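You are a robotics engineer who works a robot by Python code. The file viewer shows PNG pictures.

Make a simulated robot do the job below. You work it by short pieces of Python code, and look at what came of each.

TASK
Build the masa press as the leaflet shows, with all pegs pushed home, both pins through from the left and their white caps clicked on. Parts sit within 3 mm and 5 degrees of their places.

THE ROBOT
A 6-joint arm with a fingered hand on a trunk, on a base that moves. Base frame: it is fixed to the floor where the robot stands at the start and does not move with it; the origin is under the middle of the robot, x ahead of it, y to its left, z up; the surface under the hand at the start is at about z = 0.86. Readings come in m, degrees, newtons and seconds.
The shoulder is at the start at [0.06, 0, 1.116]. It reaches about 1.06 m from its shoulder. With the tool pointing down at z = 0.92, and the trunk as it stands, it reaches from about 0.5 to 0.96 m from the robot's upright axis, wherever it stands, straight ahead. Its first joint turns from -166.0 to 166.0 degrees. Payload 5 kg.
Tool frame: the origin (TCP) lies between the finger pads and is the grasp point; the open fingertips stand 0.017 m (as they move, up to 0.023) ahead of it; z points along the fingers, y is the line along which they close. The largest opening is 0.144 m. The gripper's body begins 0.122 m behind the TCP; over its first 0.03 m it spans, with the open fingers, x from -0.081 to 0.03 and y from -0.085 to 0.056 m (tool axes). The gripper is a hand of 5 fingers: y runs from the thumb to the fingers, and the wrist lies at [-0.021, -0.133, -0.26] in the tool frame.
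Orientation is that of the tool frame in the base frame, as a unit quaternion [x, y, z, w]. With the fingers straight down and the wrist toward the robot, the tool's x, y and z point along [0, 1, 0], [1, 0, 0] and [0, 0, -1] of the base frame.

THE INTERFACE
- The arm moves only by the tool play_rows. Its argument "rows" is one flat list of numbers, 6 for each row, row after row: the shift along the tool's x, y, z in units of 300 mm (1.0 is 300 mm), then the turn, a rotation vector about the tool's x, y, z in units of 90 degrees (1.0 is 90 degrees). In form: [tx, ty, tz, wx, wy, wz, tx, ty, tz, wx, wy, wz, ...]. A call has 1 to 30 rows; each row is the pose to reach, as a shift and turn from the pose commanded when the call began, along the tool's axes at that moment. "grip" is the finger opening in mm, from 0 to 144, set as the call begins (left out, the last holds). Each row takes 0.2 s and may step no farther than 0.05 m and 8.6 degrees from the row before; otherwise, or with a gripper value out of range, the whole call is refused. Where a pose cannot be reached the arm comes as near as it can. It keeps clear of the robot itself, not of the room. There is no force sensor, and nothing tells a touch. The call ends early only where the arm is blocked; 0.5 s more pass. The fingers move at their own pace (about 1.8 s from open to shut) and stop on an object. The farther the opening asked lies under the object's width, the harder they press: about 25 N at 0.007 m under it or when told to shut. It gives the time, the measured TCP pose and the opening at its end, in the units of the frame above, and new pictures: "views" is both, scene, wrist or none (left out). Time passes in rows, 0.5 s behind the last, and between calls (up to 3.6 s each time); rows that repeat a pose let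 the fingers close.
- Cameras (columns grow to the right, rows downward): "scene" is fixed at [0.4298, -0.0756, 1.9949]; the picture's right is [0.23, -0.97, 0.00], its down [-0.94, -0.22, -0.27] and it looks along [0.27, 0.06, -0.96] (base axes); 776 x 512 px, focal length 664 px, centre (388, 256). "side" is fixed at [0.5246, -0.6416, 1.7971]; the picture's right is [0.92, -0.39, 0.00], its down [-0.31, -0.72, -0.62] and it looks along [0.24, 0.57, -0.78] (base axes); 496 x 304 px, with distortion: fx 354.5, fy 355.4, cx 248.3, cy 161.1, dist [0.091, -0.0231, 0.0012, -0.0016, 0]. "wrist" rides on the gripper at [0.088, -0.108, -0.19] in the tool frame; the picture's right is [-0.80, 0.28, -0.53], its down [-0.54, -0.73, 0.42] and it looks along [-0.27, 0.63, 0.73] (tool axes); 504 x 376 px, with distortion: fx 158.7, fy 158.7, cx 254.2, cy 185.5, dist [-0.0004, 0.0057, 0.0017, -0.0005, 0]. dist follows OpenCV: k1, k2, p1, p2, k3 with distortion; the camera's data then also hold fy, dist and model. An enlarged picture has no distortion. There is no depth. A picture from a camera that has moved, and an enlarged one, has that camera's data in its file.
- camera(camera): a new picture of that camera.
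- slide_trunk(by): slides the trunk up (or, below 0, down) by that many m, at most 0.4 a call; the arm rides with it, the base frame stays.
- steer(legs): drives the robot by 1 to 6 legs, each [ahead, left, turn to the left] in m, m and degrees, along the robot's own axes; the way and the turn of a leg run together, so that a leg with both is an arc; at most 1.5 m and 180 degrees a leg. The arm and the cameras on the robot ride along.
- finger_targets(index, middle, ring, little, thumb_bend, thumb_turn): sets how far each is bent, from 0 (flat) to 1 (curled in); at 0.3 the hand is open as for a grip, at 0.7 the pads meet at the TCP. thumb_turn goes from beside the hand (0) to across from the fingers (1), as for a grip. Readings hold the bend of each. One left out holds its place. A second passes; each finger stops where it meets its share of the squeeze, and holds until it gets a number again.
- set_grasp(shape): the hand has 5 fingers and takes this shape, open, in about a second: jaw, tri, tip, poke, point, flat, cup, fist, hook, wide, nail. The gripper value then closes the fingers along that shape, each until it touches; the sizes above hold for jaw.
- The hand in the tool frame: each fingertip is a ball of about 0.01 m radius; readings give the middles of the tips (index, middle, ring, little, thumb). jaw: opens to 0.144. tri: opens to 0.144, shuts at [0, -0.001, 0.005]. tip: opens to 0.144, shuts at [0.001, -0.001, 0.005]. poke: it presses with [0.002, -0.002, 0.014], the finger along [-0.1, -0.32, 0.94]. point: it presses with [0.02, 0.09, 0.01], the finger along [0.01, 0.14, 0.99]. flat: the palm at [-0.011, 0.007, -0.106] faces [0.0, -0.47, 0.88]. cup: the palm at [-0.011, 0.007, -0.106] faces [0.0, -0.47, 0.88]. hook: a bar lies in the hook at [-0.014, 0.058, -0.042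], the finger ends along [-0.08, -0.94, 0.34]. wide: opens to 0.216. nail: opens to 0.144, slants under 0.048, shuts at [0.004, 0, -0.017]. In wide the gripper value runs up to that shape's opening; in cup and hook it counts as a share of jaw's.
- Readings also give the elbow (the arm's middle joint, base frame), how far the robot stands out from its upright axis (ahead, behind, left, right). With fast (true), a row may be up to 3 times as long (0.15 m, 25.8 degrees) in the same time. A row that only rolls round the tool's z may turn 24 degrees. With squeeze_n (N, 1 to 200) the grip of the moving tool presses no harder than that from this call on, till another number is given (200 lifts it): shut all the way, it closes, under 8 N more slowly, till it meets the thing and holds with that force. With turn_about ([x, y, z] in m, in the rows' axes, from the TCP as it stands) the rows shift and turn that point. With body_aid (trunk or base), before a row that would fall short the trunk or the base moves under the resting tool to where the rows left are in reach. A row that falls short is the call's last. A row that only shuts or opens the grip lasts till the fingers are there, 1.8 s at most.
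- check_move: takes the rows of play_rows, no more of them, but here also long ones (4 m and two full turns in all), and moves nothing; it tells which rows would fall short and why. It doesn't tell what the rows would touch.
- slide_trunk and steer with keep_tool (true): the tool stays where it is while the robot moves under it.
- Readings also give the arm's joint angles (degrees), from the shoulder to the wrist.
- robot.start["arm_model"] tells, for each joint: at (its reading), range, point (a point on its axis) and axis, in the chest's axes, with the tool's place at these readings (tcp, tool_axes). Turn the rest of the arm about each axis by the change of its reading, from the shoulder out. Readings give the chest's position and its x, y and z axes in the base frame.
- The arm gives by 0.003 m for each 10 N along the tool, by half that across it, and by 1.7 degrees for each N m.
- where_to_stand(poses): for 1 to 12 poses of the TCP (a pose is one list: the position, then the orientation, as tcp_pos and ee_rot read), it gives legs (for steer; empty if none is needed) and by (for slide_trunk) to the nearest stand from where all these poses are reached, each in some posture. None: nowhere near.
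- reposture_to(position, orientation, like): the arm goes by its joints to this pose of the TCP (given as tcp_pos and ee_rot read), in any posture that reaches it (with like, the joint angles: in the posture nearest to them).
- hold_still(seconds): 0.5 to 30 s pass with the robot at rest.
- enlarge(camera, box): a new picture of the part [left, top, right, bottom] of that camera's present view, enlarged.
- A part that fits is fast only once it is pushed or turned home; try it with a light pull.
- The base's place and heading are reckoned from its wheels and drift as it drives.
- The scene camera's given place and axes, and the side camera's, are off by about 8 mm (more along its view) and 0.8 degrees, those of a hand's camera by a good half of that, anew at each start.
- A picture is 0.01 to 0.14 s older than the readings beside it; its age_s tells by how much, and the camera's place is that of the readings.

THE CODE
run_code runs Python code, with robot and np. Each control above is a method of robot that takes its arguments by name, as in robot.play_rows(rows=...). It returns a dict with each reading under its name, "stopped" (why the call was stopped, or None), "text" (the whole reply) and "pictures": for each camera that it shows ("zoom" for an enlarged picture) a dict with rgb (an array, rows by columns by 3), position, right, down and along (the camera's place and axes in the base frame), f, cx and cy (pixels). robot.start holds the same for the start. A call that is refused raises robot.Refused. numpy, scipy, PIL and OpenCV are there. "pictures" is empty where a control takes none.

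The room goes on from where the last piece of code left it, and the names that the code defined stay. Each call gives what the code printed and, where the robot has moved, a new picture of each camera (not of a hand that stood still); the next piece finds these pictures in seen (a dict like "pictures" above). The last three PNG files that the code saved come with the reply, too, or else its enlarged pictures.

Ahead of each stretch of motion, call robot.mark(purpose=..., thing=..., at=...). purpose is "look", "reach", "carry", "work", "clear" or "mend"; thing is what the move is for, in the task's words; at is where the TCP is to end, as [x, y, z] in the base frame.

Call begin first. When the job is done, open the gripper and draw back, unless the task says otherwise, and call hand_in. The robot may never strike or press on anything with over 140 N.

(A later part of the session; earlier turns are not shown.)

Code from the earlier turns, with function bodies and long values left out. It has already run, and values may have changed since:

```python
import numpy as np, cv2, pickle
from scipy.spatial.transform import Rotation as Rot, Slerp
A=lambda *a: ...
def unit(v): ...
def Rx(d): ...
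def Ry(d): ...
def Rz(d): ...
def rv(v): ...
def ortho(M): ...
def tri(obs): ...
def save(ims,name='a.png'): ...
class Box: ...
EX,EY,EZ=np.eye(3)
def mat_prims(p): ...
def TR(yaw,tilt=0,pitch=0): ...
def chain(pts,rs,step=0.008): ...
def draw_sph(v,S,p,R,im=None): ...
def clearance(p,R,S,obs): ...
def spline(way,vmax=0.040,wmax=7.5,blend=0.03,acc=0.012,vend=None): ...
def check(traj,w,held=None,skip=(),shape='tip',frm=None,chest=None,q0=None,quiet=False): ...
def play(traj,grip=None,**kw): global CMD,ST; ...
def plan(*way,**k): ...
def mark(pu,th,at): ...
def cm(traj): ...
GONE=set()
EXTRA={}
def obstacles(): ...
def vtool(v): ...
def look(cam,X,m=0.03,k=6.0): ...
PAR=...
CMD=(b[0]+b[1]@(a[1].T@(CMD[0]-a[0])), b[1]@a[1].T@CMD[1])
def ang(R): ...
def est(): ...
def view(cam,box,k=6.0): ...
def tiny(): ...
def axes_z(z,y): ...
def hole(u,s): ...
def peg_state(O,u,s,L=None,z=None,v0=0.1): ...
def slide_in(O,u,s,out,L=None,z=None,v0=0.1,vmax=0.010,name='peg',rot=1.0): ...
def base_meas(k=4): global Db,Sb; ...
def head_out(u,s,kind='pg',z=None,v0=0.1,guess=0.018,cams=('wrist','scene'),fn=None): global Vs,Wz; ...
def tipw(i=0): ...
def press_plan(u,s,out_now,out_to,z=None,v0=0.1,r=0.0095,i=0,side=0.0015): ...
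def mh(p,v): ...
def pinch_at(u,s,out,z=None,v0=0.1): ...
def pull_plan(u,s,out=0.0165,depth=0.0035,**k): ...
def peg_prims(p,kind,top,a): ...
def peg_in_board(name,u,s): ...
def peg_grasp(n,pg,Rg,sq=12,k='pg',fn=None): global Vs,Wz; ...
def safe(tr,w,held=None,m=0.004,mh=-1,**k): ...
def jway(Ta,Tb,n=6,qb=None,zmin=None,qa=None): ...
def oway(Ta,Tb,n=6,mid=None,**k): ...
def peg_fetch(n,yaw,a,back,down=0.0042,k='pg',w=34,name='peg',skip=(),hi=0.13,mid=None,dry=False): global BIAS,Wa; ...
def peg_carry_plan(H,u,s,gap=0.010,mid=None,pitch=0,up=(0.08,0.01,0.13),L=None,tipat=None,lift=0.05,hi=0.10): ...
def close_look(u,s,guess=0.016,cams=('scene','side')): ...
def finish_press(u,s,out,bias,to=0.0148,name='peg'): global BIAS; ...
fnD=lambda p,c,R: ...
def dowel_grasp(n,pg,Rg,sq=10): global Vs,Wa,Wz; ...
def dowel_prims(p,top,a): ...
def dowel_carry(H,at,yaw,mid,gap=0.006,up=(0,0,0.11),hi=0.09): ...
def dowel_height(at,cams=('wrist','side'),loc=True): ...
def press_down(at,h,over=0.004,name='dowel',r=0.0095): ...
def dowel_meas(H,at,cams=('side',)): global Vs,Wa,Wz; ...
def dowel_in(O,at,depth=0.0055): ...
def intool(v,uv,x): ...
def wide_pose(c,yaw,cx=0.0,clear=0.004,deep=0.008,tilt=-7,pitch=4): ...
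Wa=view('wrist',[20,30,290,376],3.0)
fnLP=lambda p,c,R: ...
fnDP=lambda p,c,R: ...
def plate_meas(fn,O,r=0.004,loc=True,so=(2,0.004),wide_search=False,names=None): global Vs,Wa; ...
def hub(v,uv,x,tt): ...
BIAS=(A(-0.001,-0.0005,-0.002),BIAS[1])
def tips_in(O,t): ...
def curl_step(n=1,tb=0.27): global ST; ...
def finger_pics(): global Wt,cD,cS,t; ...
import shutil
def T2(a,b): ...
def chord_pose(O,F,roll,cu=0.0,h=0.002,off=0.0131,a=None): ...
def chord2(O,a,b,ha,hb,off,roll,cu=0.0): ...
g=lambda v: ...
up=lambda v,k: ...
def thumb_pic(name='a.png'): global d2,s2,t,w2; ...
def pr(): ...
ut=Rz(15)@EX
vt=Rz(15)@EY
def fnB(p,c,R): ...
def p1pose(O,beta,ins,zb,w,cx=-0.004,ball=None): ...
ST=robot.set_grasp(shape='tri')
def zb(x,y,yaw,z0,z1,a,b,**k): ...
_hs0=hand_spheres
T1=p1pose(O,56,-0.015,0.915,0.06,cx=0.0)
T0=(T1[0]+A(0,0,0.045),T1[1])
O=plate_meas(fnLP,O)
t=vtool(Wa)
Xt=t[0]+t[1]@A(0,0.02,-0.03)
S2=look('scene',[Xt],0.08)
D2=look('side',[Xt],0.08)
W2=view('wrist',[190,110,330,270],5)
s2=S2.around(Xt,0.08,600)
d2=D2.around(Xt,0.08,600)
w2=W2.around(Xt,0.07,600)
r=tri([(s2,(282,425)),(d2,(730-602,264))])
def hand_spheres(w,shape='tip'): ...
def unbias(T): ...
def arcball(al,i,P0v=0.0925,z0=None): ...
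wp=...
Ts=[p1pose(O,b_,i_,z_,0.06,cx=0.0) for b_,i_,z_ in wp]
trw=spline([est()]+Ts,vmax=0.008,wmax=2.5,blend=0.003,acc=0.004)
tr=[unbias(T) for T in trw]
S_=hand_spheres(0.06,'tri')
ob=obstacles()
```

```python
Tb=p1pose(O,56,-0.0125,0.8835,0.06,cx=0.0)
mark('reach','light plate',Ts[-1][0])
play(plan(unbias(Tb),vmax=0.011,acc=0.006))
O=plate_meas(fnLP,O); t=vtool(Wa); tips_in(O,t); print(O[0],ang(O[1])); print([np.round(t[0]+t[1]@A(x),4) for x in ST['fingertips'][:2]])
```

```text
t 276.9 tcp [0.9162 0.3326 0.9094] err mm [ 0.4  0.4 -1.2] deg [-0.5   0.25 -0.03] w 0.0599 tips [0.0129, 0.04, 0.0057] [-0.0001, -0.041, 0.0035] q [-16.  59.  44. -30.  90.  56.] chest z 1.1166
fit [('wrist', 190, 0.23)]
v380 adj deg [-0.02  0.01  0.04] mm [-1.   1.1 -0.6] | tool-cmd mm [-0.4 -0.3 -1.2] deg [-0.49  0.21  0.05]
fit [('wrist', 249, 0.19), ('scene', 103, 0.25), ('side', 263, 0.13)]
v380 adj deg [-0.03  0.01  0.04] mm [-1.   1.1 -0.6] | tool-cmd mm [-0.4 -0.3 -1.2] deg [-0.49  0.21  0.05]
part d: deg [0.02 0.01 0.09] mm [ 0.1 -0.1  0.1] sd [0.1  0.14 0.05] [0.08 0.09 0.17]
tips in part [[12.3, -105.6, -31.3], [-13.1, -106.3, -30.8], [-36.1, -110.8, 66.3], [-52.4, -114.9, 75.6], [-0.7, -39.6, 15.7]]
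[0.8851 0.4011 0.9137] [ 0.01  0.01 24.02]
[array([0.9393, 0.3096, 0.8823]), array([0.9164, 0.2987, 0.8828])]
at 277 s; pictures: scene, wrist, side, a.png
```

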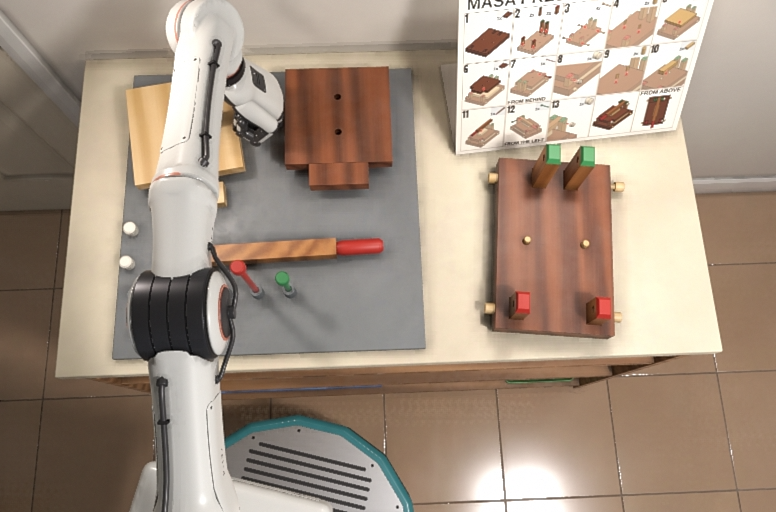

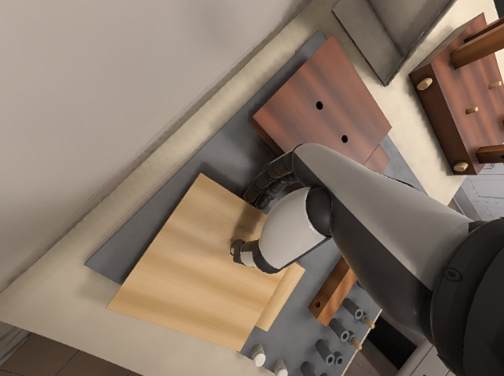

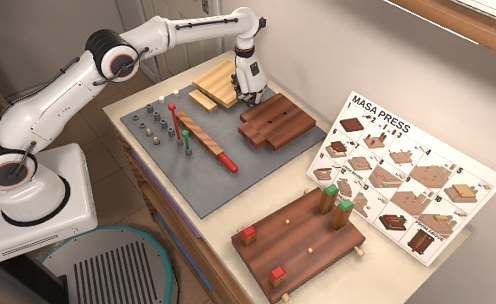

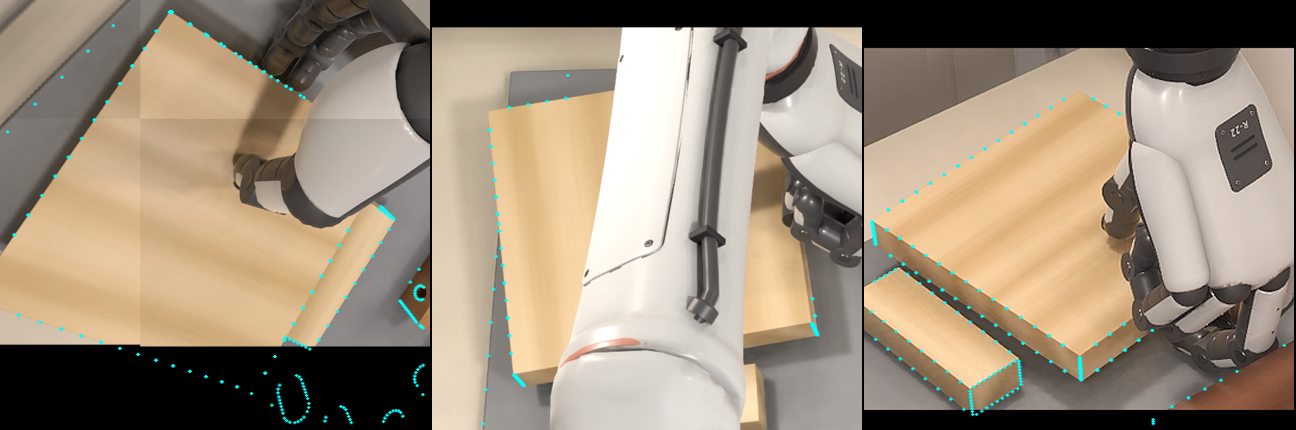

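```python
Oflat=O
wp=[(55.5,-0.002,0.8826),(55,0.009,0.8832),(52,0.019,0.890),(47,)+arcball(13,0.023),(38,)+arcball(18,0.025),(31,)+arcball(22,0.027)]
Ts=[p1pose(O,b_,i_,z_,0.06,cx=0.0) for b_,i_,z_ in wp]
trw=spline([est()]+Ts,vmax=0.008,wmax=2.5,blend=0.003,acc=0.004)
play([unbias(T) for T in trw])
def tilted(Of,al,P0v=0.0925,z0=None):
    z0=PAR['mz'] if z0 is None else z0; P0=Of[0]+Of[1]@A(0,P0v,0); P0[2]=z0; R=Of[1]@Rx(-al)
    return P0+R@A(0,-0.095,PAR['lp_H']),R
GONE.add('lp')
O=plate_meas(fnLP,tilted(Oflat,22),r=0.008,so=(4,0.005)); O=plate_meas(fnLP,O,so=(4,0.005)); t=vtool(Wa); tips_in(O,t); print(O[0],ang(Oflat[1].T@O[1]))
```

```text
t 280.4 tcp [0.9052 0.3595 0.9592] err mm [ 0.9 -0.1 -1.3] deg [-0.26  0.34 -0.22] w 0.0603 tips [0.0122, 0.0402, 0.0051] [-0.0001, -0.041, 0.0035] q [ -9.  66.  32. -13. 107.  39.] chest z 1.1165
fit [('wrist', 277, 0.25)]
v383 adj deg [ 0.28 -0.12 -0.26] mm [ 1.1 -0.8  0.5] | tool-cmd mm [ 0.7 -1.2 -0.7] deg [-0.21  0.1  -0.21]
coarse [-2.7  8.  -0. ]
fit [('wrist', 325, 0.22), ('scene', 97, 0.18), ('side', 148, 0.17)]
v383 adj deg [ 0.27 -0.08 -0.26] mm [ 1.  -0.8  0.2] | tool-cmd mm [ 0.6 -1.1 -1. ] deg [-0.21  0.14 -0.21]
part d: deg [2.12 0.92 0.25] mm [-3.2  6.9 -3.3] sd [0.07 0.07 0.05] [0.09 0.15 0.23]
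fit [('wrist', 276, 0.23)]
v386 adj deg [ 0.05 -0.04 -0.  ] mm [-0.  -0.1  0.3] | tool-cmd mm [ 0.7 -1.3 -0.5] deg [-0.16  0.05 -0.21]
fit [('wrist', 327, 0.22), ('scene', 103, 0.17), ('side', 157, 0.16)]
v386 adj deg [ 0.    0.03 -0.  ] mm [-0.1 -0.  -0.3] | tool-cmd mm [ 0.6 -1.2 -1. ] deg [-0.2   0.12 -0.21]
part d: deg [0.01 0.01 0.  ] mm [-0.  0. -0.] sd [0.07 0.07 0.05] [0.09 0.15 0.23]
tips in part [[11.8, -86.5, -30.8], [-12.9, -86.5, -30.8], [-36.6, -158.1, 34.7], [-53.0, -167.4, 38.4], [-0.4, -72.3, 49.2]]
[0.8742 0.4274 0.9223] [-19.67  -0.07   0.24]
at 280 s; pictures: scene, wrist, side, a.png
```

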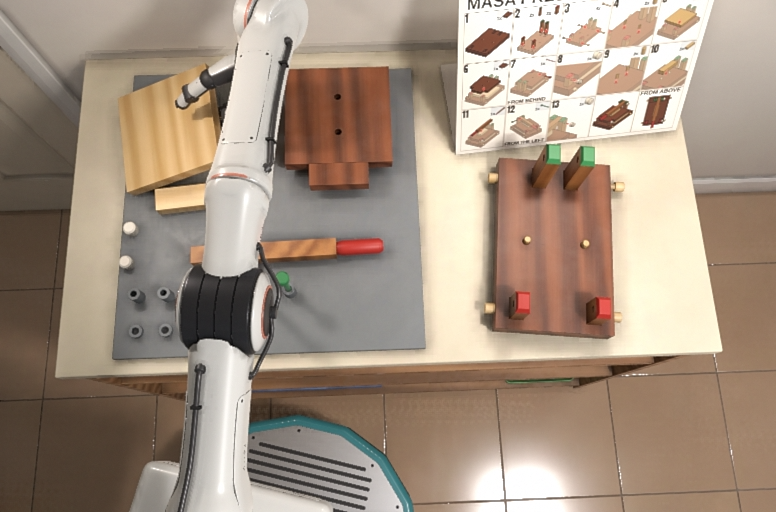

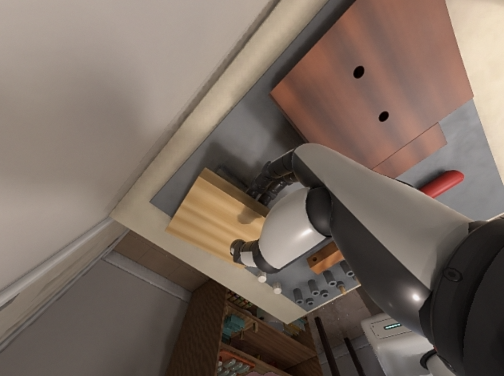

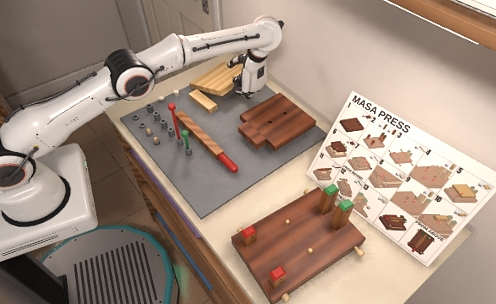

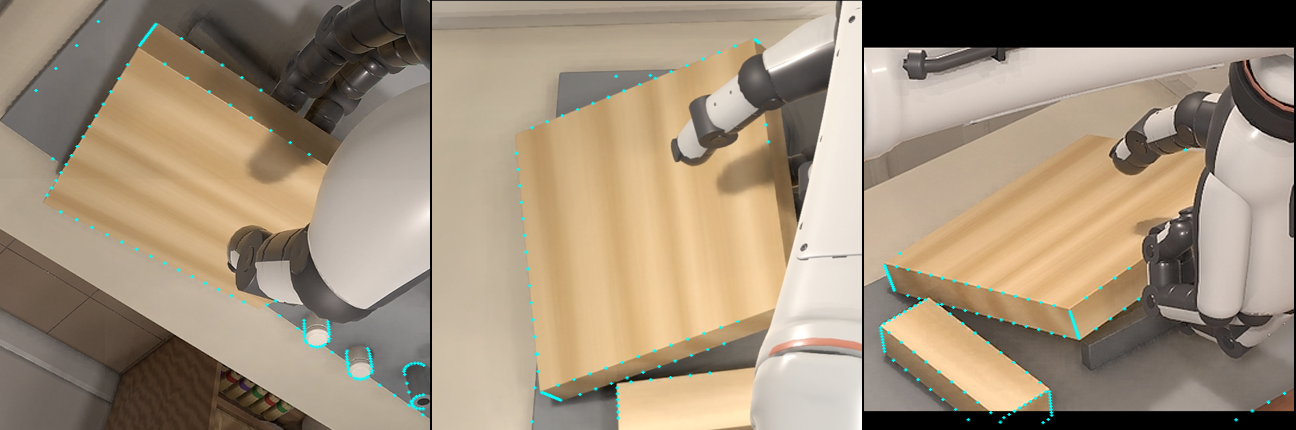

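```python
Ry_=Rz(np.degrees(np.arctan2(O[1][1,0],O[1][0,0]))); yawp=np.degrees(np.arctan2(O[1][1,0],O[1][0,0]))
P0=O[0]+O[1]@A(0,0.095,-PAR['lp_H']); print(P0,yawp,P0@vt)
def plate_at(P0,yaw,al,H=None): 
    R=Rz(yaw)@Rx(-al); return P0+R@A(0,-0.095,H or PAR['lp_H']),R
def tool_on(Op,yaw,beta,i,w,H=None,cx=0.0):
    R=TR(yaw-90,0,90-beta); X=Op[0]+Op[1]@A(0,-0.095+i,-(H or PAR['lp_H'])-0.0094)
    return X-R@A(cx,w/2+0.01,0.005),R
wp=[(25,34,.009),(32,39,.0095),(40,46,.0105),(48,53,.012),(53,57,.017),(57,61,.023),(60,64,.029)]
Ts=[tool_on(plate_at(P0,yawp,a_),yawp,b_,i_,0.06) for a_,b_,i_ in wp]
print((tool_on(plate_at(P0,yawp,19.7),yawp,31,.0085,0.06)[0]-t[0])*1000)
trw=spline([est()]+Ts,vmax=0.012,wmax=3,blend=0.004,acc=0.004)
safe(trw,0.06,shape='tri',frm=est())
mark('carry','light plate',Ts[-1][0])
play([unbias(T) for T in trw])
O=plate_meas(fnLP,plate_at(P0,yawp,60),r=0.008,so=(4,0.005)); O=plate_meas(fnLP,O,so=(4,0.005)); t=vtool(Wa); tips_in(O,t); print(O[0],ang(Ry_.T@O[1]))
```

```text
[0.8404 0.5024 0.8702] 24.26687277631859 0.2677426059284628
[ 0.3839  0.2073 -0.1369]
rows 15 | hand [('mat', 35, 0), ('dp', 37, 0)] | held [] | ik bad [] | q end [-29.  57.  32. -47. 112.  58.] max dq [2. 2. 1. 3. 1. 2.] min|q5| 106.0
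t 284.0 tcp [0.8631 0.454  1.0265] err mm [ 0.8  0.4 -0.9] deg [-0.23  0.52  0.15] w 0.0602 tips [0.0123, 0.0405, 0.0053] [-0.0001, -0.041, 0.0035] q [-29.  59.  29. -48. 114.  56.] chest z 1.1161
fit [('wrist', 291, 0.19)]
v389 adj deg [-0.02  0.38  0.32] mm [-0.4  2.1  0.3] | tool-cmd mm [ 0.3  0.9 -0.1] deg [-0.18  0.43  0.11]
coarse [ 1.3 -4.  -8. ]
fit [('wrist', 300, 0.2), ('scene', 76, 0.27), ('side', 54, 0.51)]
v389 adj deg [-0.02  0.4   0.31] mm [-0.3  2.1  0.3] | tool-cmd mm [ 0.4  0.9 -0.1] deg [-0.18  0.45  0.1 ]
part d: deg [-0.09 -0.4   0.43] mm [ 0.1 -1.1  0.1] sd [0.24 0.21 0.28] [0.32 0.43 0.65]
fit [('wrist', 289, 0.2)]
v392 adj deg [-0.03  0.02 -0.  ] mm [ 0.   0.1 -0.2] | tool-cmd mm [ 0.3  0.9 -0.3] deg [-0.21  0.45  0.1 ]
coarse [3.3 0.7 2. ]
fit [('wrist', 304, 0.21), ('scene', 86, 0.28), ('side', 80, 0.69)]
v392 adj deg [-0.04  0.04 -0.02] mm [ 0.2  0.  -0.2] | tool-cmd mm [ 0.5  0.9 -0.3] deg [-0.22  0.48  0.09]
part d: deg [-0.05 -1.13 -0.44] mm [-1.3 -1.2  4.8] sd [0.19 0.23 0.24] [0.31 0.31 0.65]
tips in part [[13.2, -61.7, -24.2], [-11.6, -62.8, -23.7], [-31.7, -143.7, 31.4], [-47.7, -154.0, 34.0], [1.5, -59.4, 57.4]]
[0.8558 0.4703 0.9621] [-60.76  -1.21  -0.71]
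at 284 s; pictures: scene, wrist, side, a.png
```

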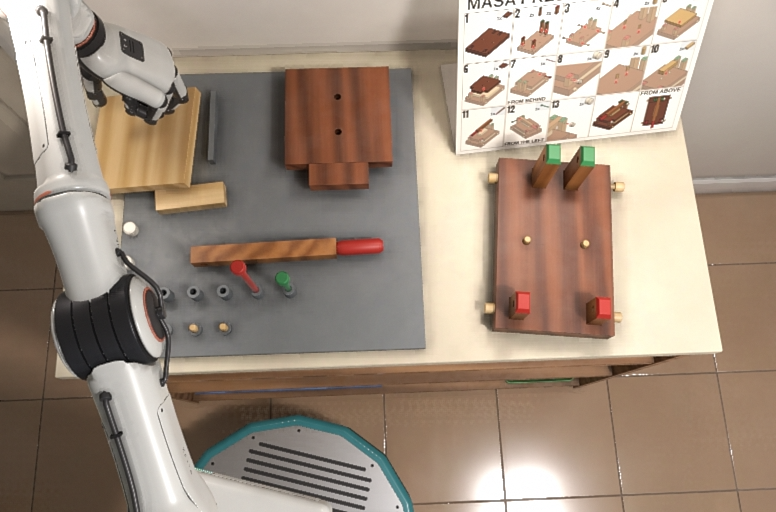

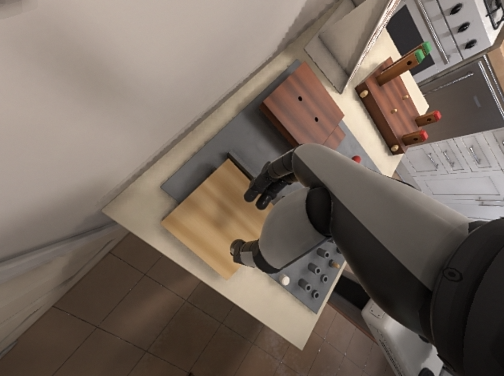

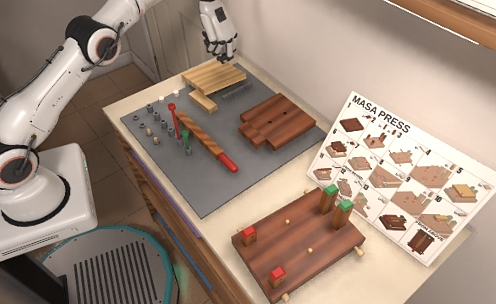

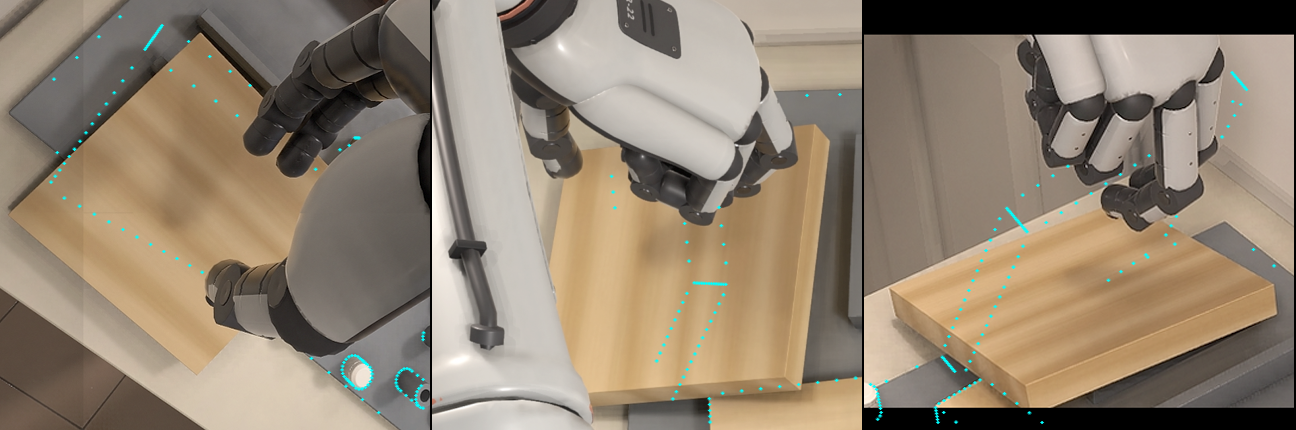

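```python
S2=look('scene',[A(0.86,0.46,0.9)],0.17,k=4); D2=look('side',[A(0.86,0.46,0.9)],0.17,k=6); W2=view('wrist',[140,120,340,310],4)
print(S2.rgb.shape,D2.rgb.shape,W2.rgb.shape)
save([S2.rgb,D2.rgb],'a.png'); save([W2.rgb],'b.png')
```

```text
(668, 775, 3) (421, 492, 3) (758, 800, 3)
at 284 s; pictures: a.png, b.png
```

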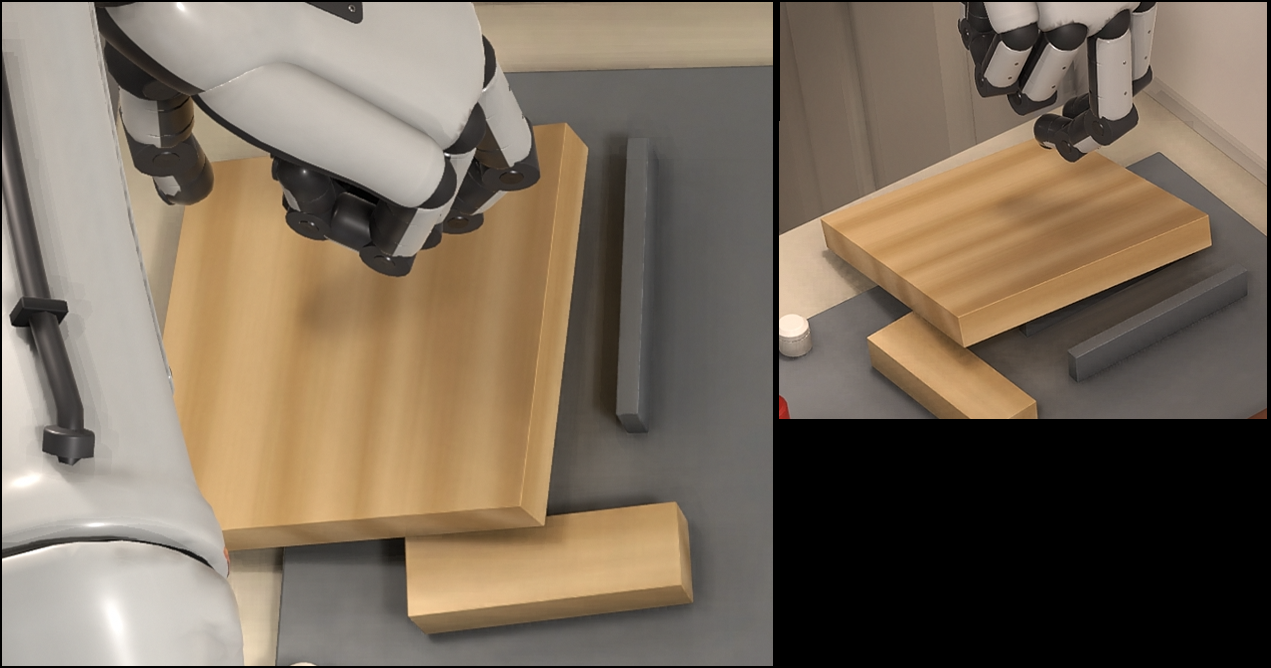

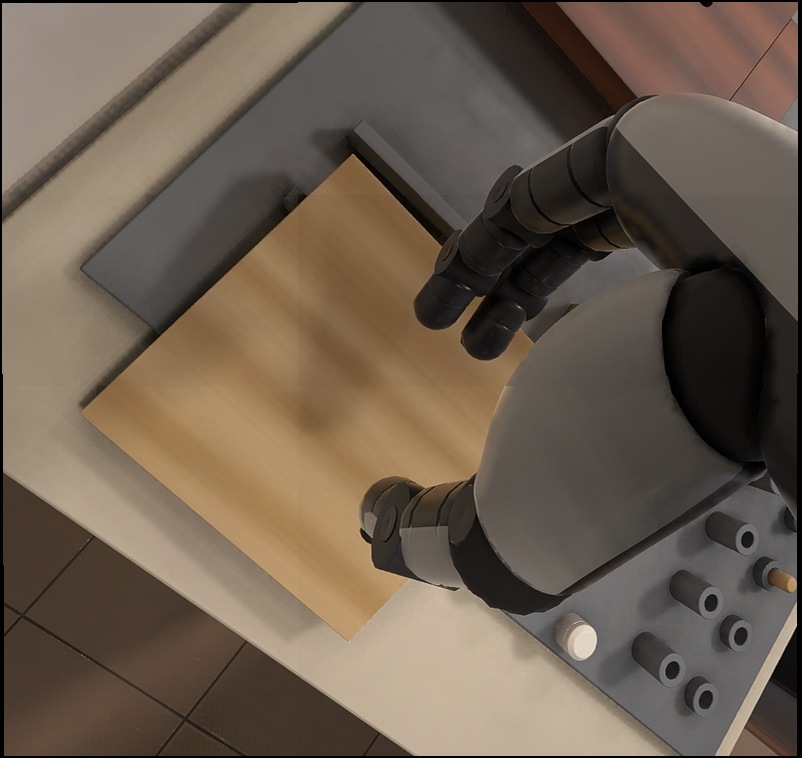

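```python
NR=tri([(S2,(521,506)),(D2,(182,318))])[0]; FR=tri([(S2,(567,123)),(D2,(431,215)),(W2,(352,154))])[0]; NL=tri([(D2,(45,221)),(W2,(349,640))])[0]
u_=unit(FR-NR); v_=unit(NL-NR); print(NR,FR,NL,np.linalg.norm(FR-NR),np.linalg.norm(NL-NR),u_@v_)
Rp=ortho(np.stack([u_,v_,np.cross(u_,v_)],1)); O=((FR+NL)/2,Rp)
O=plate_meas(fnLP,O,so=(4,0.005)); O=plate_meas(fnLP,O,so=(4,0.005)); print(O[0],Rot.from_matrix(O[1]).as_euler('ZYX',degrees=True))
for a_,b_ in ((-1,-1),(1,-1),(1,1),(-1,1),(0,-1)):
    X=O[0]+O[1]@A(a_*.095,b_*.095,-0.022); print(a_,b_,np.round([X@ut,X@vt,X[2]-PAR['mz']],4))
r1=tri([(S2,(626,414)),(D2,(1073-777,352))])[0]; r2=S2.onplane((638,140),A(0,0,r1[2]),EZ); r3=S2.onplane((616,414),A(0,0,r1[2]),EZ); r4=S2.onplane((637,414),A(0,0,r1[2]),EZ)
for X in (r1,r2,r3,r4): print('rail',np.round([X@ut,X@vt,X[2]-PAR['mz']],4))
X=W2.onplane((292,194),A(0,0,r1[2]),EZ); print('left rail far end',np.round([X@ut,X@vt],4))
```

```text
[0.7788 0.3612 0.9295] [0.9642 0.4019 0.922 ] [0.7381 0.5415 0.8875] 0.18991123050091696 0.1895406973668167 0.002876975387007638
fit [('wrist', 288, 0.2)]
v398 adj deg [-0.   -0.    0.01] mm [-0.  0.  0.] | tool-cmd mm [ 0.3  1.  -0.3] deg [-0.21  0.45  0.11]
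fit [('wrist', 322, 0.19), ('scene', 142, 0.22), ('side', 217, 0.17)]
v398 adj deg [-0.01 -0.04  0.03] mm [-0.3  0.1  0. ] | tool-cmd mm [ 0.   1.1 -0.3] deg [-0.22  0.41  0.14]
part d: deg [ 0.27  0.03 -0.15] mm [-0.2 -0.4  0.2] sd [0.08 0.09 0.04] [0.09 0.11 0.18]
fit [('wrist', 287, 0.2)]
v401 adj deg [-0.  0. -0.] mm [-0.  0. -0.] | tool-cmd mm [ 0.3  1.  -0.3] deg [-0.22  0.45  0.11]
fit [('wrist', 323, 0.19), ('scene', 140, 0.21), ('side', 210, 0.15)]
v401 adj deg [-0.01 -0.04  0.03] mm [-0.3  0.1 -0. ] | tool-cmd mm [ 0.   1.1 -0.3] deg [-0.22  0.41  0.14]
part d: deg [-0.02 -0.   -0.01] mm [ 0.   0.  -0.6] sd [0.08 0.08 0.04] [0.09 0.11 0.18]
[0.851  0.472  0.9057] [ 12.1445   2.2305 -12.5764]
-1 -1 [0.8445 0.1431 0.0384]
1 -1 [1.0341 0.1336 0.031 ]
1 1 [ 1.0417  0.3189 -0.0103]
-1 1 [ 0.8521  0.3283 -0.0029]
0 -1 [0.9393 0.1383 0.0347]
rail [0.9051 0.1135 0.0225]
rail [1.0427 0.1133 0.0225]
rail [0.9044 0.118  0.0225]
rail [0.9041 0.1086 0.0225]
left rail far end [1.0438 0.1705]
at 284 s; pictures: a.png
```

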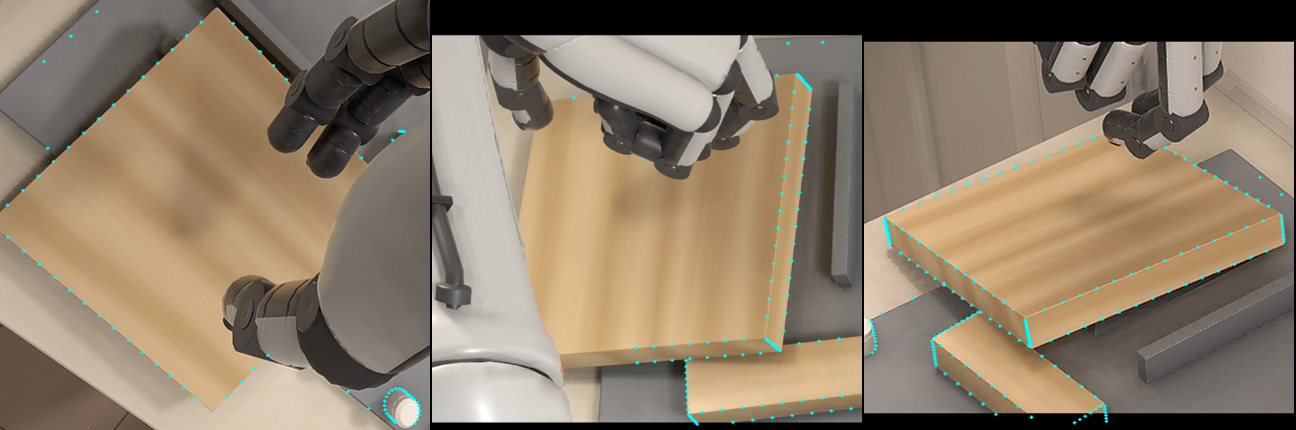

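```python
def railbox(tv_,tu_=0.9735): return Box(ut*tu_+vt*tv_+EZ*(PAR['mz']+0.011),Rz(15),[0.0695,0.005,0.011],edges=False)
EXTRA['railR']=lambda p:[railbox(0.1133)]; EXTRA['railL']=lambda p:[railbox(0.1700)]
_hs1=hand_spheres
def hand_spheres(w,shape='tip'):
    S=_hs1(w,shape)
    return S
Pl=Box(O[0]-O[1]@A(0,0,0.011),O[1],[.095,.095,.011]); yawp=12.15
def fing_model(w):
    h=w/2+0.01; d=h-0.04
    i=chain([[0.0127,h,.0055],[0.013,0.055+0.65*d,-0.0114-0.15*d],[0.015,0.065+0.45*d,-0.051]],[0.0095,0.011,0.0115],0.003)
    m=chain([[-0.0125,h,.005],[-0.012,0.0595+0.65*d,-0.011-0.15*d],[-0.011,0.073+0.45*d,-0.049]],[0.0095,0.011,0.0115],0.003)
    return A(i+m),A([[0,-h-.001,.0035,.011]])
def poseXZ(beta,tv_,z_,w,roll=0.0):
    R=Rz(yawp)@Ry(roll)@Rz(-yawp)@TR(yawp-90,0,90-beta); E=O[0]+O[1]@A(0,-.095,-.022); X=E+Rz(yawp)@EY*tv_; X[2]=PAR['mz']+z_
    return X-R@A(0,w/2+0.01,0.005),R
ob={'pl':[Pl],'rR':EXTRA['railR'](PAR),'rL':EXTRA['railL'](PAR),'mat':mat_prims(PAR)}
for w in (0.06,0.07,0.08):
    Fm,Th=fing_model(w)
    for beta in (55,60,65,70,75):
        o=[]
        for ins in (-0.008,0,0.006,0.012,0.016):
            best=max((min(min(clearance(*poseXZ(beta,ins,z_,w,2),np.vstack([Fm,Th]),ob).values()),1),z_) for z_ in np.arange(0.012,0.04,0.0005))
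            o.append('%4.1f@%4.1f'%(best[0]*1e3,best[1]*1e3))
        print(w,beta,o)
```

```text
0.06 55 ['-0.5@30.5', '-2.9@28.0', '-3.5@27.0', '-3.0@24.5', '-2.3@22.5']
0.06 60 ['-0.2@30.0', '-2.1@27.0', '-3.0@25.5', '-2.5@22.5', '-1.7@20.0']
0.06 65 [' 0.2@29.0', '-1.4@26.0', '-2.4@24.0', '-1.9@20.0', '-1.5@16.5']
0.06 70 [' 0.5@28.5', '-1.0@25.0', '-1.8@22.0', '-1.8@18.0', '-3.2@16.0']
0.06 75 ['-0.4@30.5', '-2.6@26.5', '-3.9@23.5', '-5.4@20.5', '-6.5@18.5']
0.07 55 ['-0.3@30.0', '-2.3@27.0', '-3.1@25.5', '-2.5@22.5', '-2.1@20.5']
0.07 60 [' 0.0@29.5', '-1.5@26.0', '-2.5@24.0', '-2.0@20.5', '-1.8@17.0']
0.07 65 [' 0.4@28.5', '-1.0@25.0', '-2.1@22.5', '-1.5@18.0', '-1.7@13.5']
0.07 70 [' 0.7@28.0', '-0.7@23.5', '-1.5@20.5', '-1.4@15.0', '-3.1@12.0']
0.07 75 [' 1.0@28.0', '-0.8@23.5', '-2.6@20.0', '-4.2@17.0', '-6.5@14.0']
0.08 55 [' 0.0@29.5', '-1.9@26.0', '-2.7@24.0', '-2.0@20.5', '-2.1@17.5']
0.08 60 [' 0.3@29.0', '-1.2@25.0', '-2.1@22.5', '-1.6@18.0', '-1.9@14.0']
0.08 65 [' 0.7@28.0', '-0.7@24.0', '-1.7@20.5', '-1.4@15.0', '-2.6@12.0']
0.08 70 [' 1.0@28.0', '-0.2@22.5', '-1.3@18.5', '-1.7@12.0', '-5.0@12.0']
0.08 75 [' 1.3@27.5', ' 0.1@21.0', '-1.4@16.5', '-4.1@12.5', '-7.4@12.0']
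at 284 s; pictures: none, as the robot has not moved
```

```python
_hs2=hand_spheres
def hand_spheres(w,shape='tip'):
    S=_hs1(w,shape); return S
Fm,Th=fing_model(0.07)
P0=O[0]+O[1]@A(0,0.095,-0.022); P0[2]=PAR['tz']; print(P0@ut,P0@vt)
Tpre=poseXZ(70,-0.017,0.040,0.07,1.5)
Tup=(Tpre[0]+A(0,0,0.05),Tpre[1])
trw=spline([est(),(est()[0]*0.4+Tup[0]*0.6+A(0,0,0.01),Tup[1]),Tup,Tpre],vmax=0.025,wmax=4,blend=0.015,acc=0.008)
EXTRA['lp_now']=lambda p:[Pl]
check(trw,0.07,shape='tri',frm=est())
ins_w=[poseXZ(70,a_,b_,0.07,1.5) for a_,b_ in ((-0.009,0.030),(0.0,0.0248),(0.006,0.0232))]
lift_w=[tool_on(plate_at(P0,yawp,a_,0.022),yawp,b_,i_,0.07,H=0.022) for a_,b_,i_ in ((16,66,.008),(19,54,.011),(22,41,.014),(24,31,.016))]
tr2=spline([Tpre]+ins_w+lift_w,vmax=0.008,wmax=3,blend=0.002,acc=0.004)
print([[round(v*1e3,1) for v in clearance(*T,Fm,{k:ob[k] for k in('rR','rL')}).values()] for T in tr2])
check(tr2,0.07,shape='tri',frm=Tpre,skip=('lp_now',)); tiny()
```

```text
0.9468929527621033 0.3236121319266376
rows 10 | hand [('lp_now', 8, 9), ('railR', 8, 9), ('mat', 30, 9), ('railL', 37, 9)] | held [] | ik bad [] | q end [-28.  56.  47. -47. 100.  78.] max dq [1. 2. 6. 3. 6. 4.] min|q5| 100.0
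[[5.4, 33.7], [2.5, 27.5], [1.1, 20.1], [0.9, 12.4], [4.7, 10.3], [7.4, 10.6], [8.4, 10.7], [9.5, 11.0], [10.8, 11.6], [11.8, 12.3], [12.7, 13.1], [13.8, 14.1], [14.8, 15.3], [15.6, 16.6], [15.8, 17.7], [15.9, 18.8], [16.0, 19.6], [16.0, 19.9]]
rows 18 | hand [('railR', 0, 3), ('railL', 10, 4), ('mat', 14, 3), ('table', 24, 3)] | held [] | ik bad [] | q end [-14.  48.  63.  -0.  83.  60.] max dq [ 1.  3. 18.  4. 15. 22.] min|q5| 83.0
at 284 s; pictures: none, as the robot has not moved
```

```python
mark('mend','light plate',Tpre[0])
play([unbias(T) for T in trw],grip=70); print(A(ST['fingertips'])[[0,1,4]])
del EXTRA['lp_now']
O=plate_meas(fnLP,O); t=vtool(Wa); tips_in(O,t); print(O[0],Rot.from_matrix(O[1]).as_euler('ZYX',degrees=True))
print(np.round((t[0]-Tpre[0])*1e3,1),ang(t[1]@Tpre[1].T))
Xt=t[0]+t[1]@A(0,0.05,-0.01); d2=look('side',[Xt],0.06).around(Xt,0.06,600); w2=view('wrist',[210,130,310,230],6).around(Xt,0.05,600)
save([(255*(draw_sph(v,Fm,*t)/255.)**0.6).astype(np.uint8) for v in (d2,w2)],'b.png')
```

```text
t 286.4 tcp [0.8673 0.3977 0.9289] err mm [ 0.6 -1.2 -1.6] deg [-0.36  0.3   0.07] w 0.0687 tips [0.0126, 0.0451, 0.006] [0.0003, -0.0459, 0.0041] q [-28.  56.  47. -47. 100.  78.] chest z 1.1162
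[[ 0.0126  0.0451  0.006 ]
 [-0.0121  0.045   0.0048]
 [ 0.0003 -0.0459  0.0041]]
fit [('wrist', 210, 0.28)]
v404 adj deg [-0.31 -0.14  0.03] mm [ 0.4 -1.1 -0.6] | tool-cmd mm [ 0.7 -0.1 -0.9] deg [-0.53  0.31  0.14]
fit [('wrist', 247, 0.23), ('scene', 96, 0.24), ('side', 187, 0.16)]
v404 adj deg [-0.3  -0.23  0.08] mm [-0.  -1.  -0.5] | tool-cmd mm [ 0.3  0.  -0.8] deg [-0.52  0.22  0.19]
part d: deg [ 0.04  0.04 -0.02] mm [ 0.  -0.1  0. ] sd [0.09 0.12 0.05] [0.1  0.11 0.2 ]
tips in part [[12.4, -113.2, -21.6], [-12.4, -113.8, -20.9], [-37.3, -111.2, 78.3], [-53.8, -115.0, 87.5], [-0.6, -37.2, 28.3]]
[0.851  0.472  0.9057] [ 12.1229   2.2581 -12.5339]
[-0.  -1.  -0.5] [-0.3  -0.23  0.08]
at 286 s; pictures: scene, wrist, side, a.png, b.png
```

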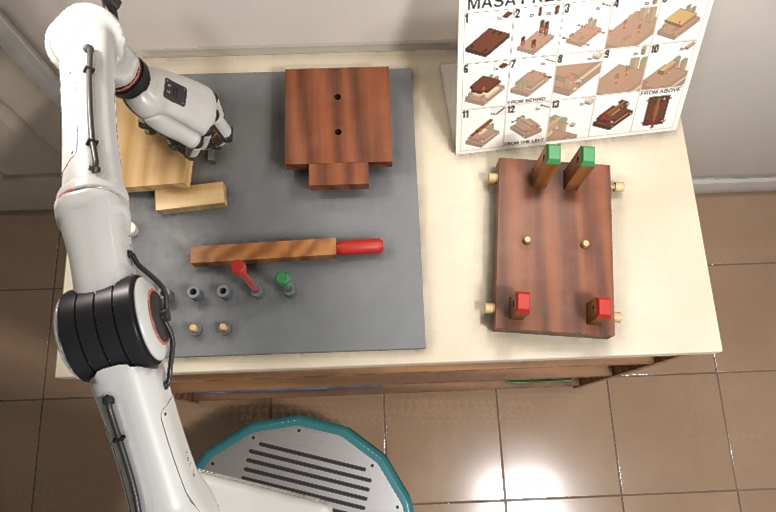

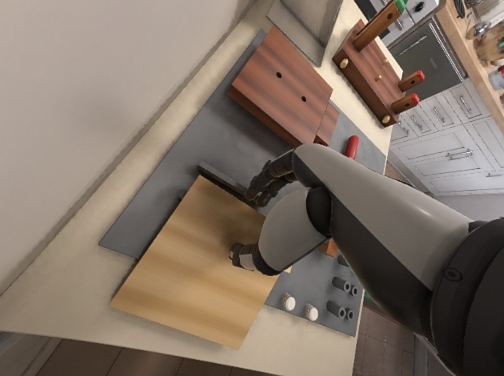

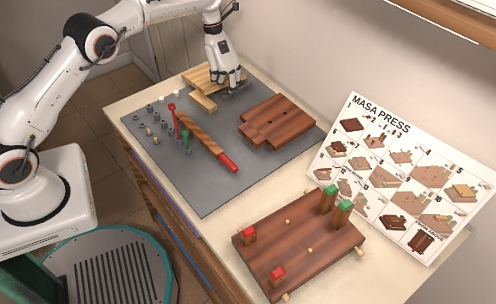

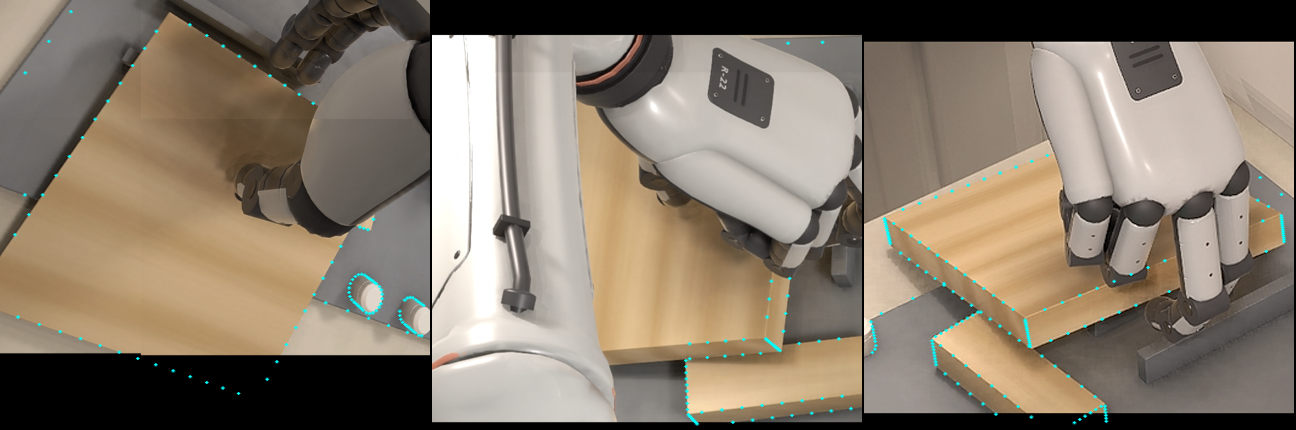

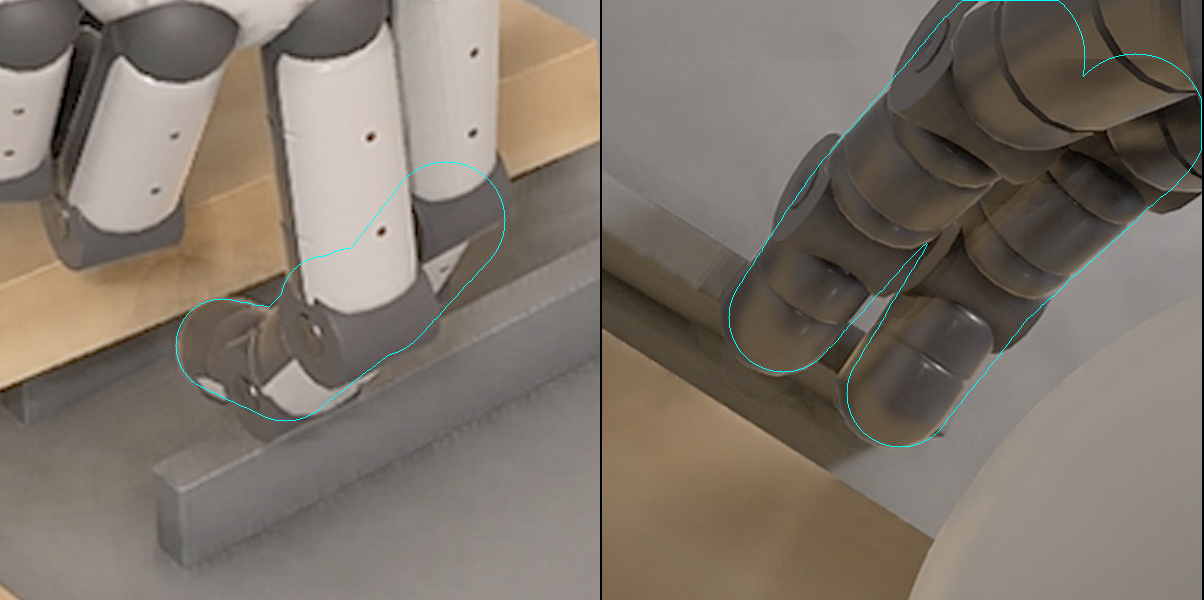

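```python
tr2=spline([est()]+ins_w+lift_w,vmax=0.008,wmax=3,blend=0.002,acc=0.004)
mark('reach','light plate',lift_w[-1][0])
play([unbias(T) for T in tr2])
def eul(R): return np.round(Rot.from_matrix(R).as_euler('ZYX',degrees=True),2)
O=plate_meas(fnLP,plate_at(P0,yawp,24,0.022),r=0.008,so=(4,0.005)); O=plate_meas(fnLP,O,so=(4,0.005)); t=vtool(Wa); tips_in(O,t); print(O[0],eul(O[1]))
```

```text
t 290.4 tcp [0.8614 0.4165 0.9616] err mm [ 0.9 -0.6 -2.6] deg [-0.64  0.45  0.06] w 0.0696 tips [0.0126, 0.0451, 0.006] [0.0003, -0.0459, 0.0041] q [-14.  48.  62.  -0.  83.  60.] chest z 1.1161
fit [('wrist', 49, 0.21)]
v409 adj deg [-0.1  -0.11 -0.07] mm [ 0.3 -0.7 -1.7] | tool-cmd mm [ 1.  -0.8 -2.5] deg [-0.63  0.21  0.07]
coarse [-1.3  8.  -1.3]
fit [('wrist', 93, 0.12), ('scene', 64, 0.08), ('side', 148, 0.12)]
v409 adj deg [-0.16 -0.15 -0.11] mm [-0.3 -0.6 -1.8] | tool-cmd mm [ 0.4 -0.8 -2.7] deg [-0.69  0.16  0.02]
part d: deg [ 2.51  0.51 -0.17] mm [-0.4  2.8 -1.9] sd [0.09 0.08 0.05] [0.12 0.3  0.36]
fit [('wrist', 50, 0.19)]
v412 adj deg [-0.04 -0.03 -0.02] mm [-0.3  0.  -0. ] | tool-cmd mm [ 0.7 -0.7 -2.6] deg [-0.67  0.18  0.05]
fit [('wrist', 100, 0.1), ('scene', 64, 0.11), ('side', 149, 0.14)]
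v412 adj deg [-0.12 -0.03 -0.06] mm [-0.6  0.1 -0.3] | tool-cmd mm [ 0.4 -0.7 -2.9] deg [-0.75  0.18  0.01]
part d: deg [0.01 0.01 0.  ] mm [-0.  -0.1  0.1] sd [0.09 0.08 0.05] [0.12 0.29 0.36]
tips in part [[12.0, -90.5, -31.1], [-12.8, -90.8, -31.0], [-36.2, -164.1, 37.7], [-52.5, -173.6, 41.1], [-0.5, -76.9, 58.9]]
[0.8455 0.4923 0.9156] [ 11.98  -0.01 -21.43]
at 290 s; pictures: scene, wrist, side, a.png
```

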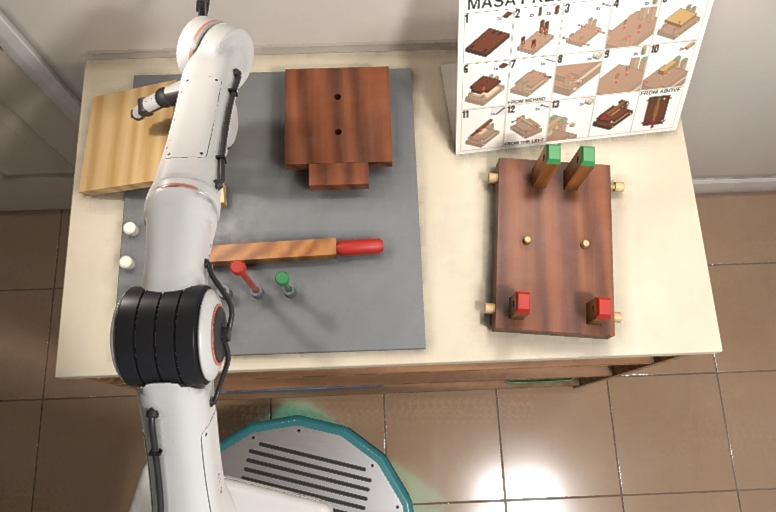

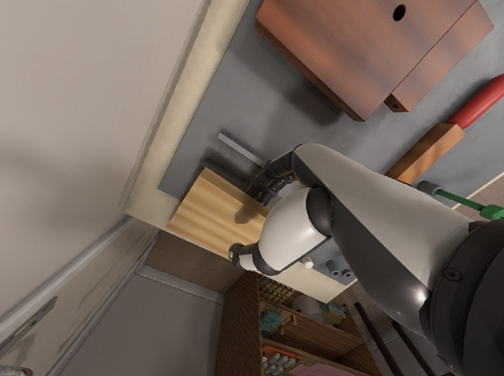

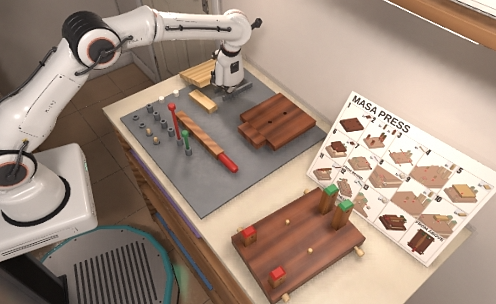

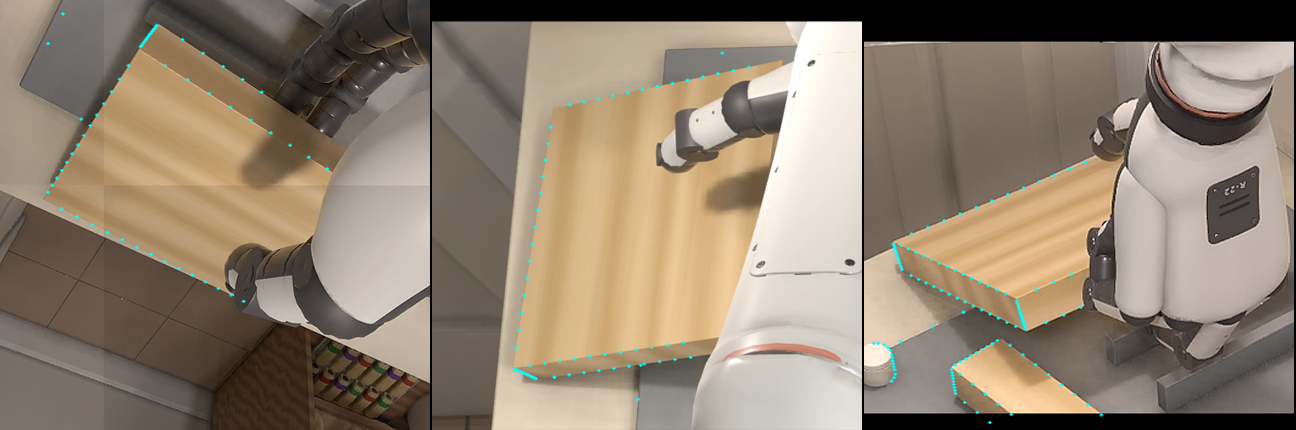

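```python
O1=O
mark('reach','light plate',CMD[0])
play([CMD],grip=0,squeeze_n=200); print(A(ST['fingertips'])[[0,1,4]])
P0=O1[0]+O1[1]@A(0,0.095,-0.022); P0[2]=PAR['tz']; yawp=11.98
F=A(ST['fingertips']); rise=(0.045-F[:2,1].mean()); al=21.4+np.degrees(rise/0.186); print(al)
O=plate_meas(fnLP,plate_at(P0,yawp,al,0.022),r=0.006,so=(4,0.005),loc=False); O=plate_meas(fnLP,O,so=(4,0.005),loc=False); t=vtool(Wa); tips_in(O,t); print(O[0],eul(O[1]))
```

```text
t 295.9 tcp [0.8614 0.4165 0.9619] err mm [ 0.9 -0.6 -2.3] deg [-0.73  0.39  0.16] w 0.0362 tips [0.0116, 0.0462, 0.0057] [0.0003, -0.0085, 0.0037] q [-14.  48.  62.  -0.  83.  60.] chest z 1.1161
[[ 0.0116  0.0462  0.0057]
 [-0.0124  0.0456  0.0063]
 [ 0.0003 -0.0085  0.0037]]
21.122762357194762
fit [('wrist', 102, 0.17), ('scene', 64, 0.08), ('side', 150, 0.17)]
v415 adj deg [-0.44 -0.2   0.08] mm [-0.5  1.3  1.2] | tool-cmd mm [ 0.1  0.5 -1.4] deg [-1.11 -0.02  0.12]
part d: deg [-0.74 -0.16  0.07] mm [-0.1 -0.1  0.7] sd [0.08 0.08 0.05] [0.12 0.29 0.35]
fit [('wrist', 102, 0.11), ('scene', 64, 0.08), ('side', 147, 0.14)]
v418 adj deg [-0.    0.   -0.04] mm [-0.3  0.1  0.2] | tool-cmd mm [ 0.4 -0.6 -2.4] deg [-0.67  0.18  0.  ]
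part d: deg [-0.1  -0.04 -0.03] mm [ 0.   0.3 -0.2] sd [0.08 0.08 0.05] [0.12 0.27 0.33]
tips in part [[10.8, -91.3, -33.5], [-13.2, -90.6, -33.0], [-36.4, -165.1, 35.5], [-52.7, -174.7, 38.9], [-0.5, -84.6, 20.8]]
[0.8454 0.4932 0.9162] [ 12.02  -0.02 -21.99]
at 296 s; pictures: scene, wrist, side, a.png
```

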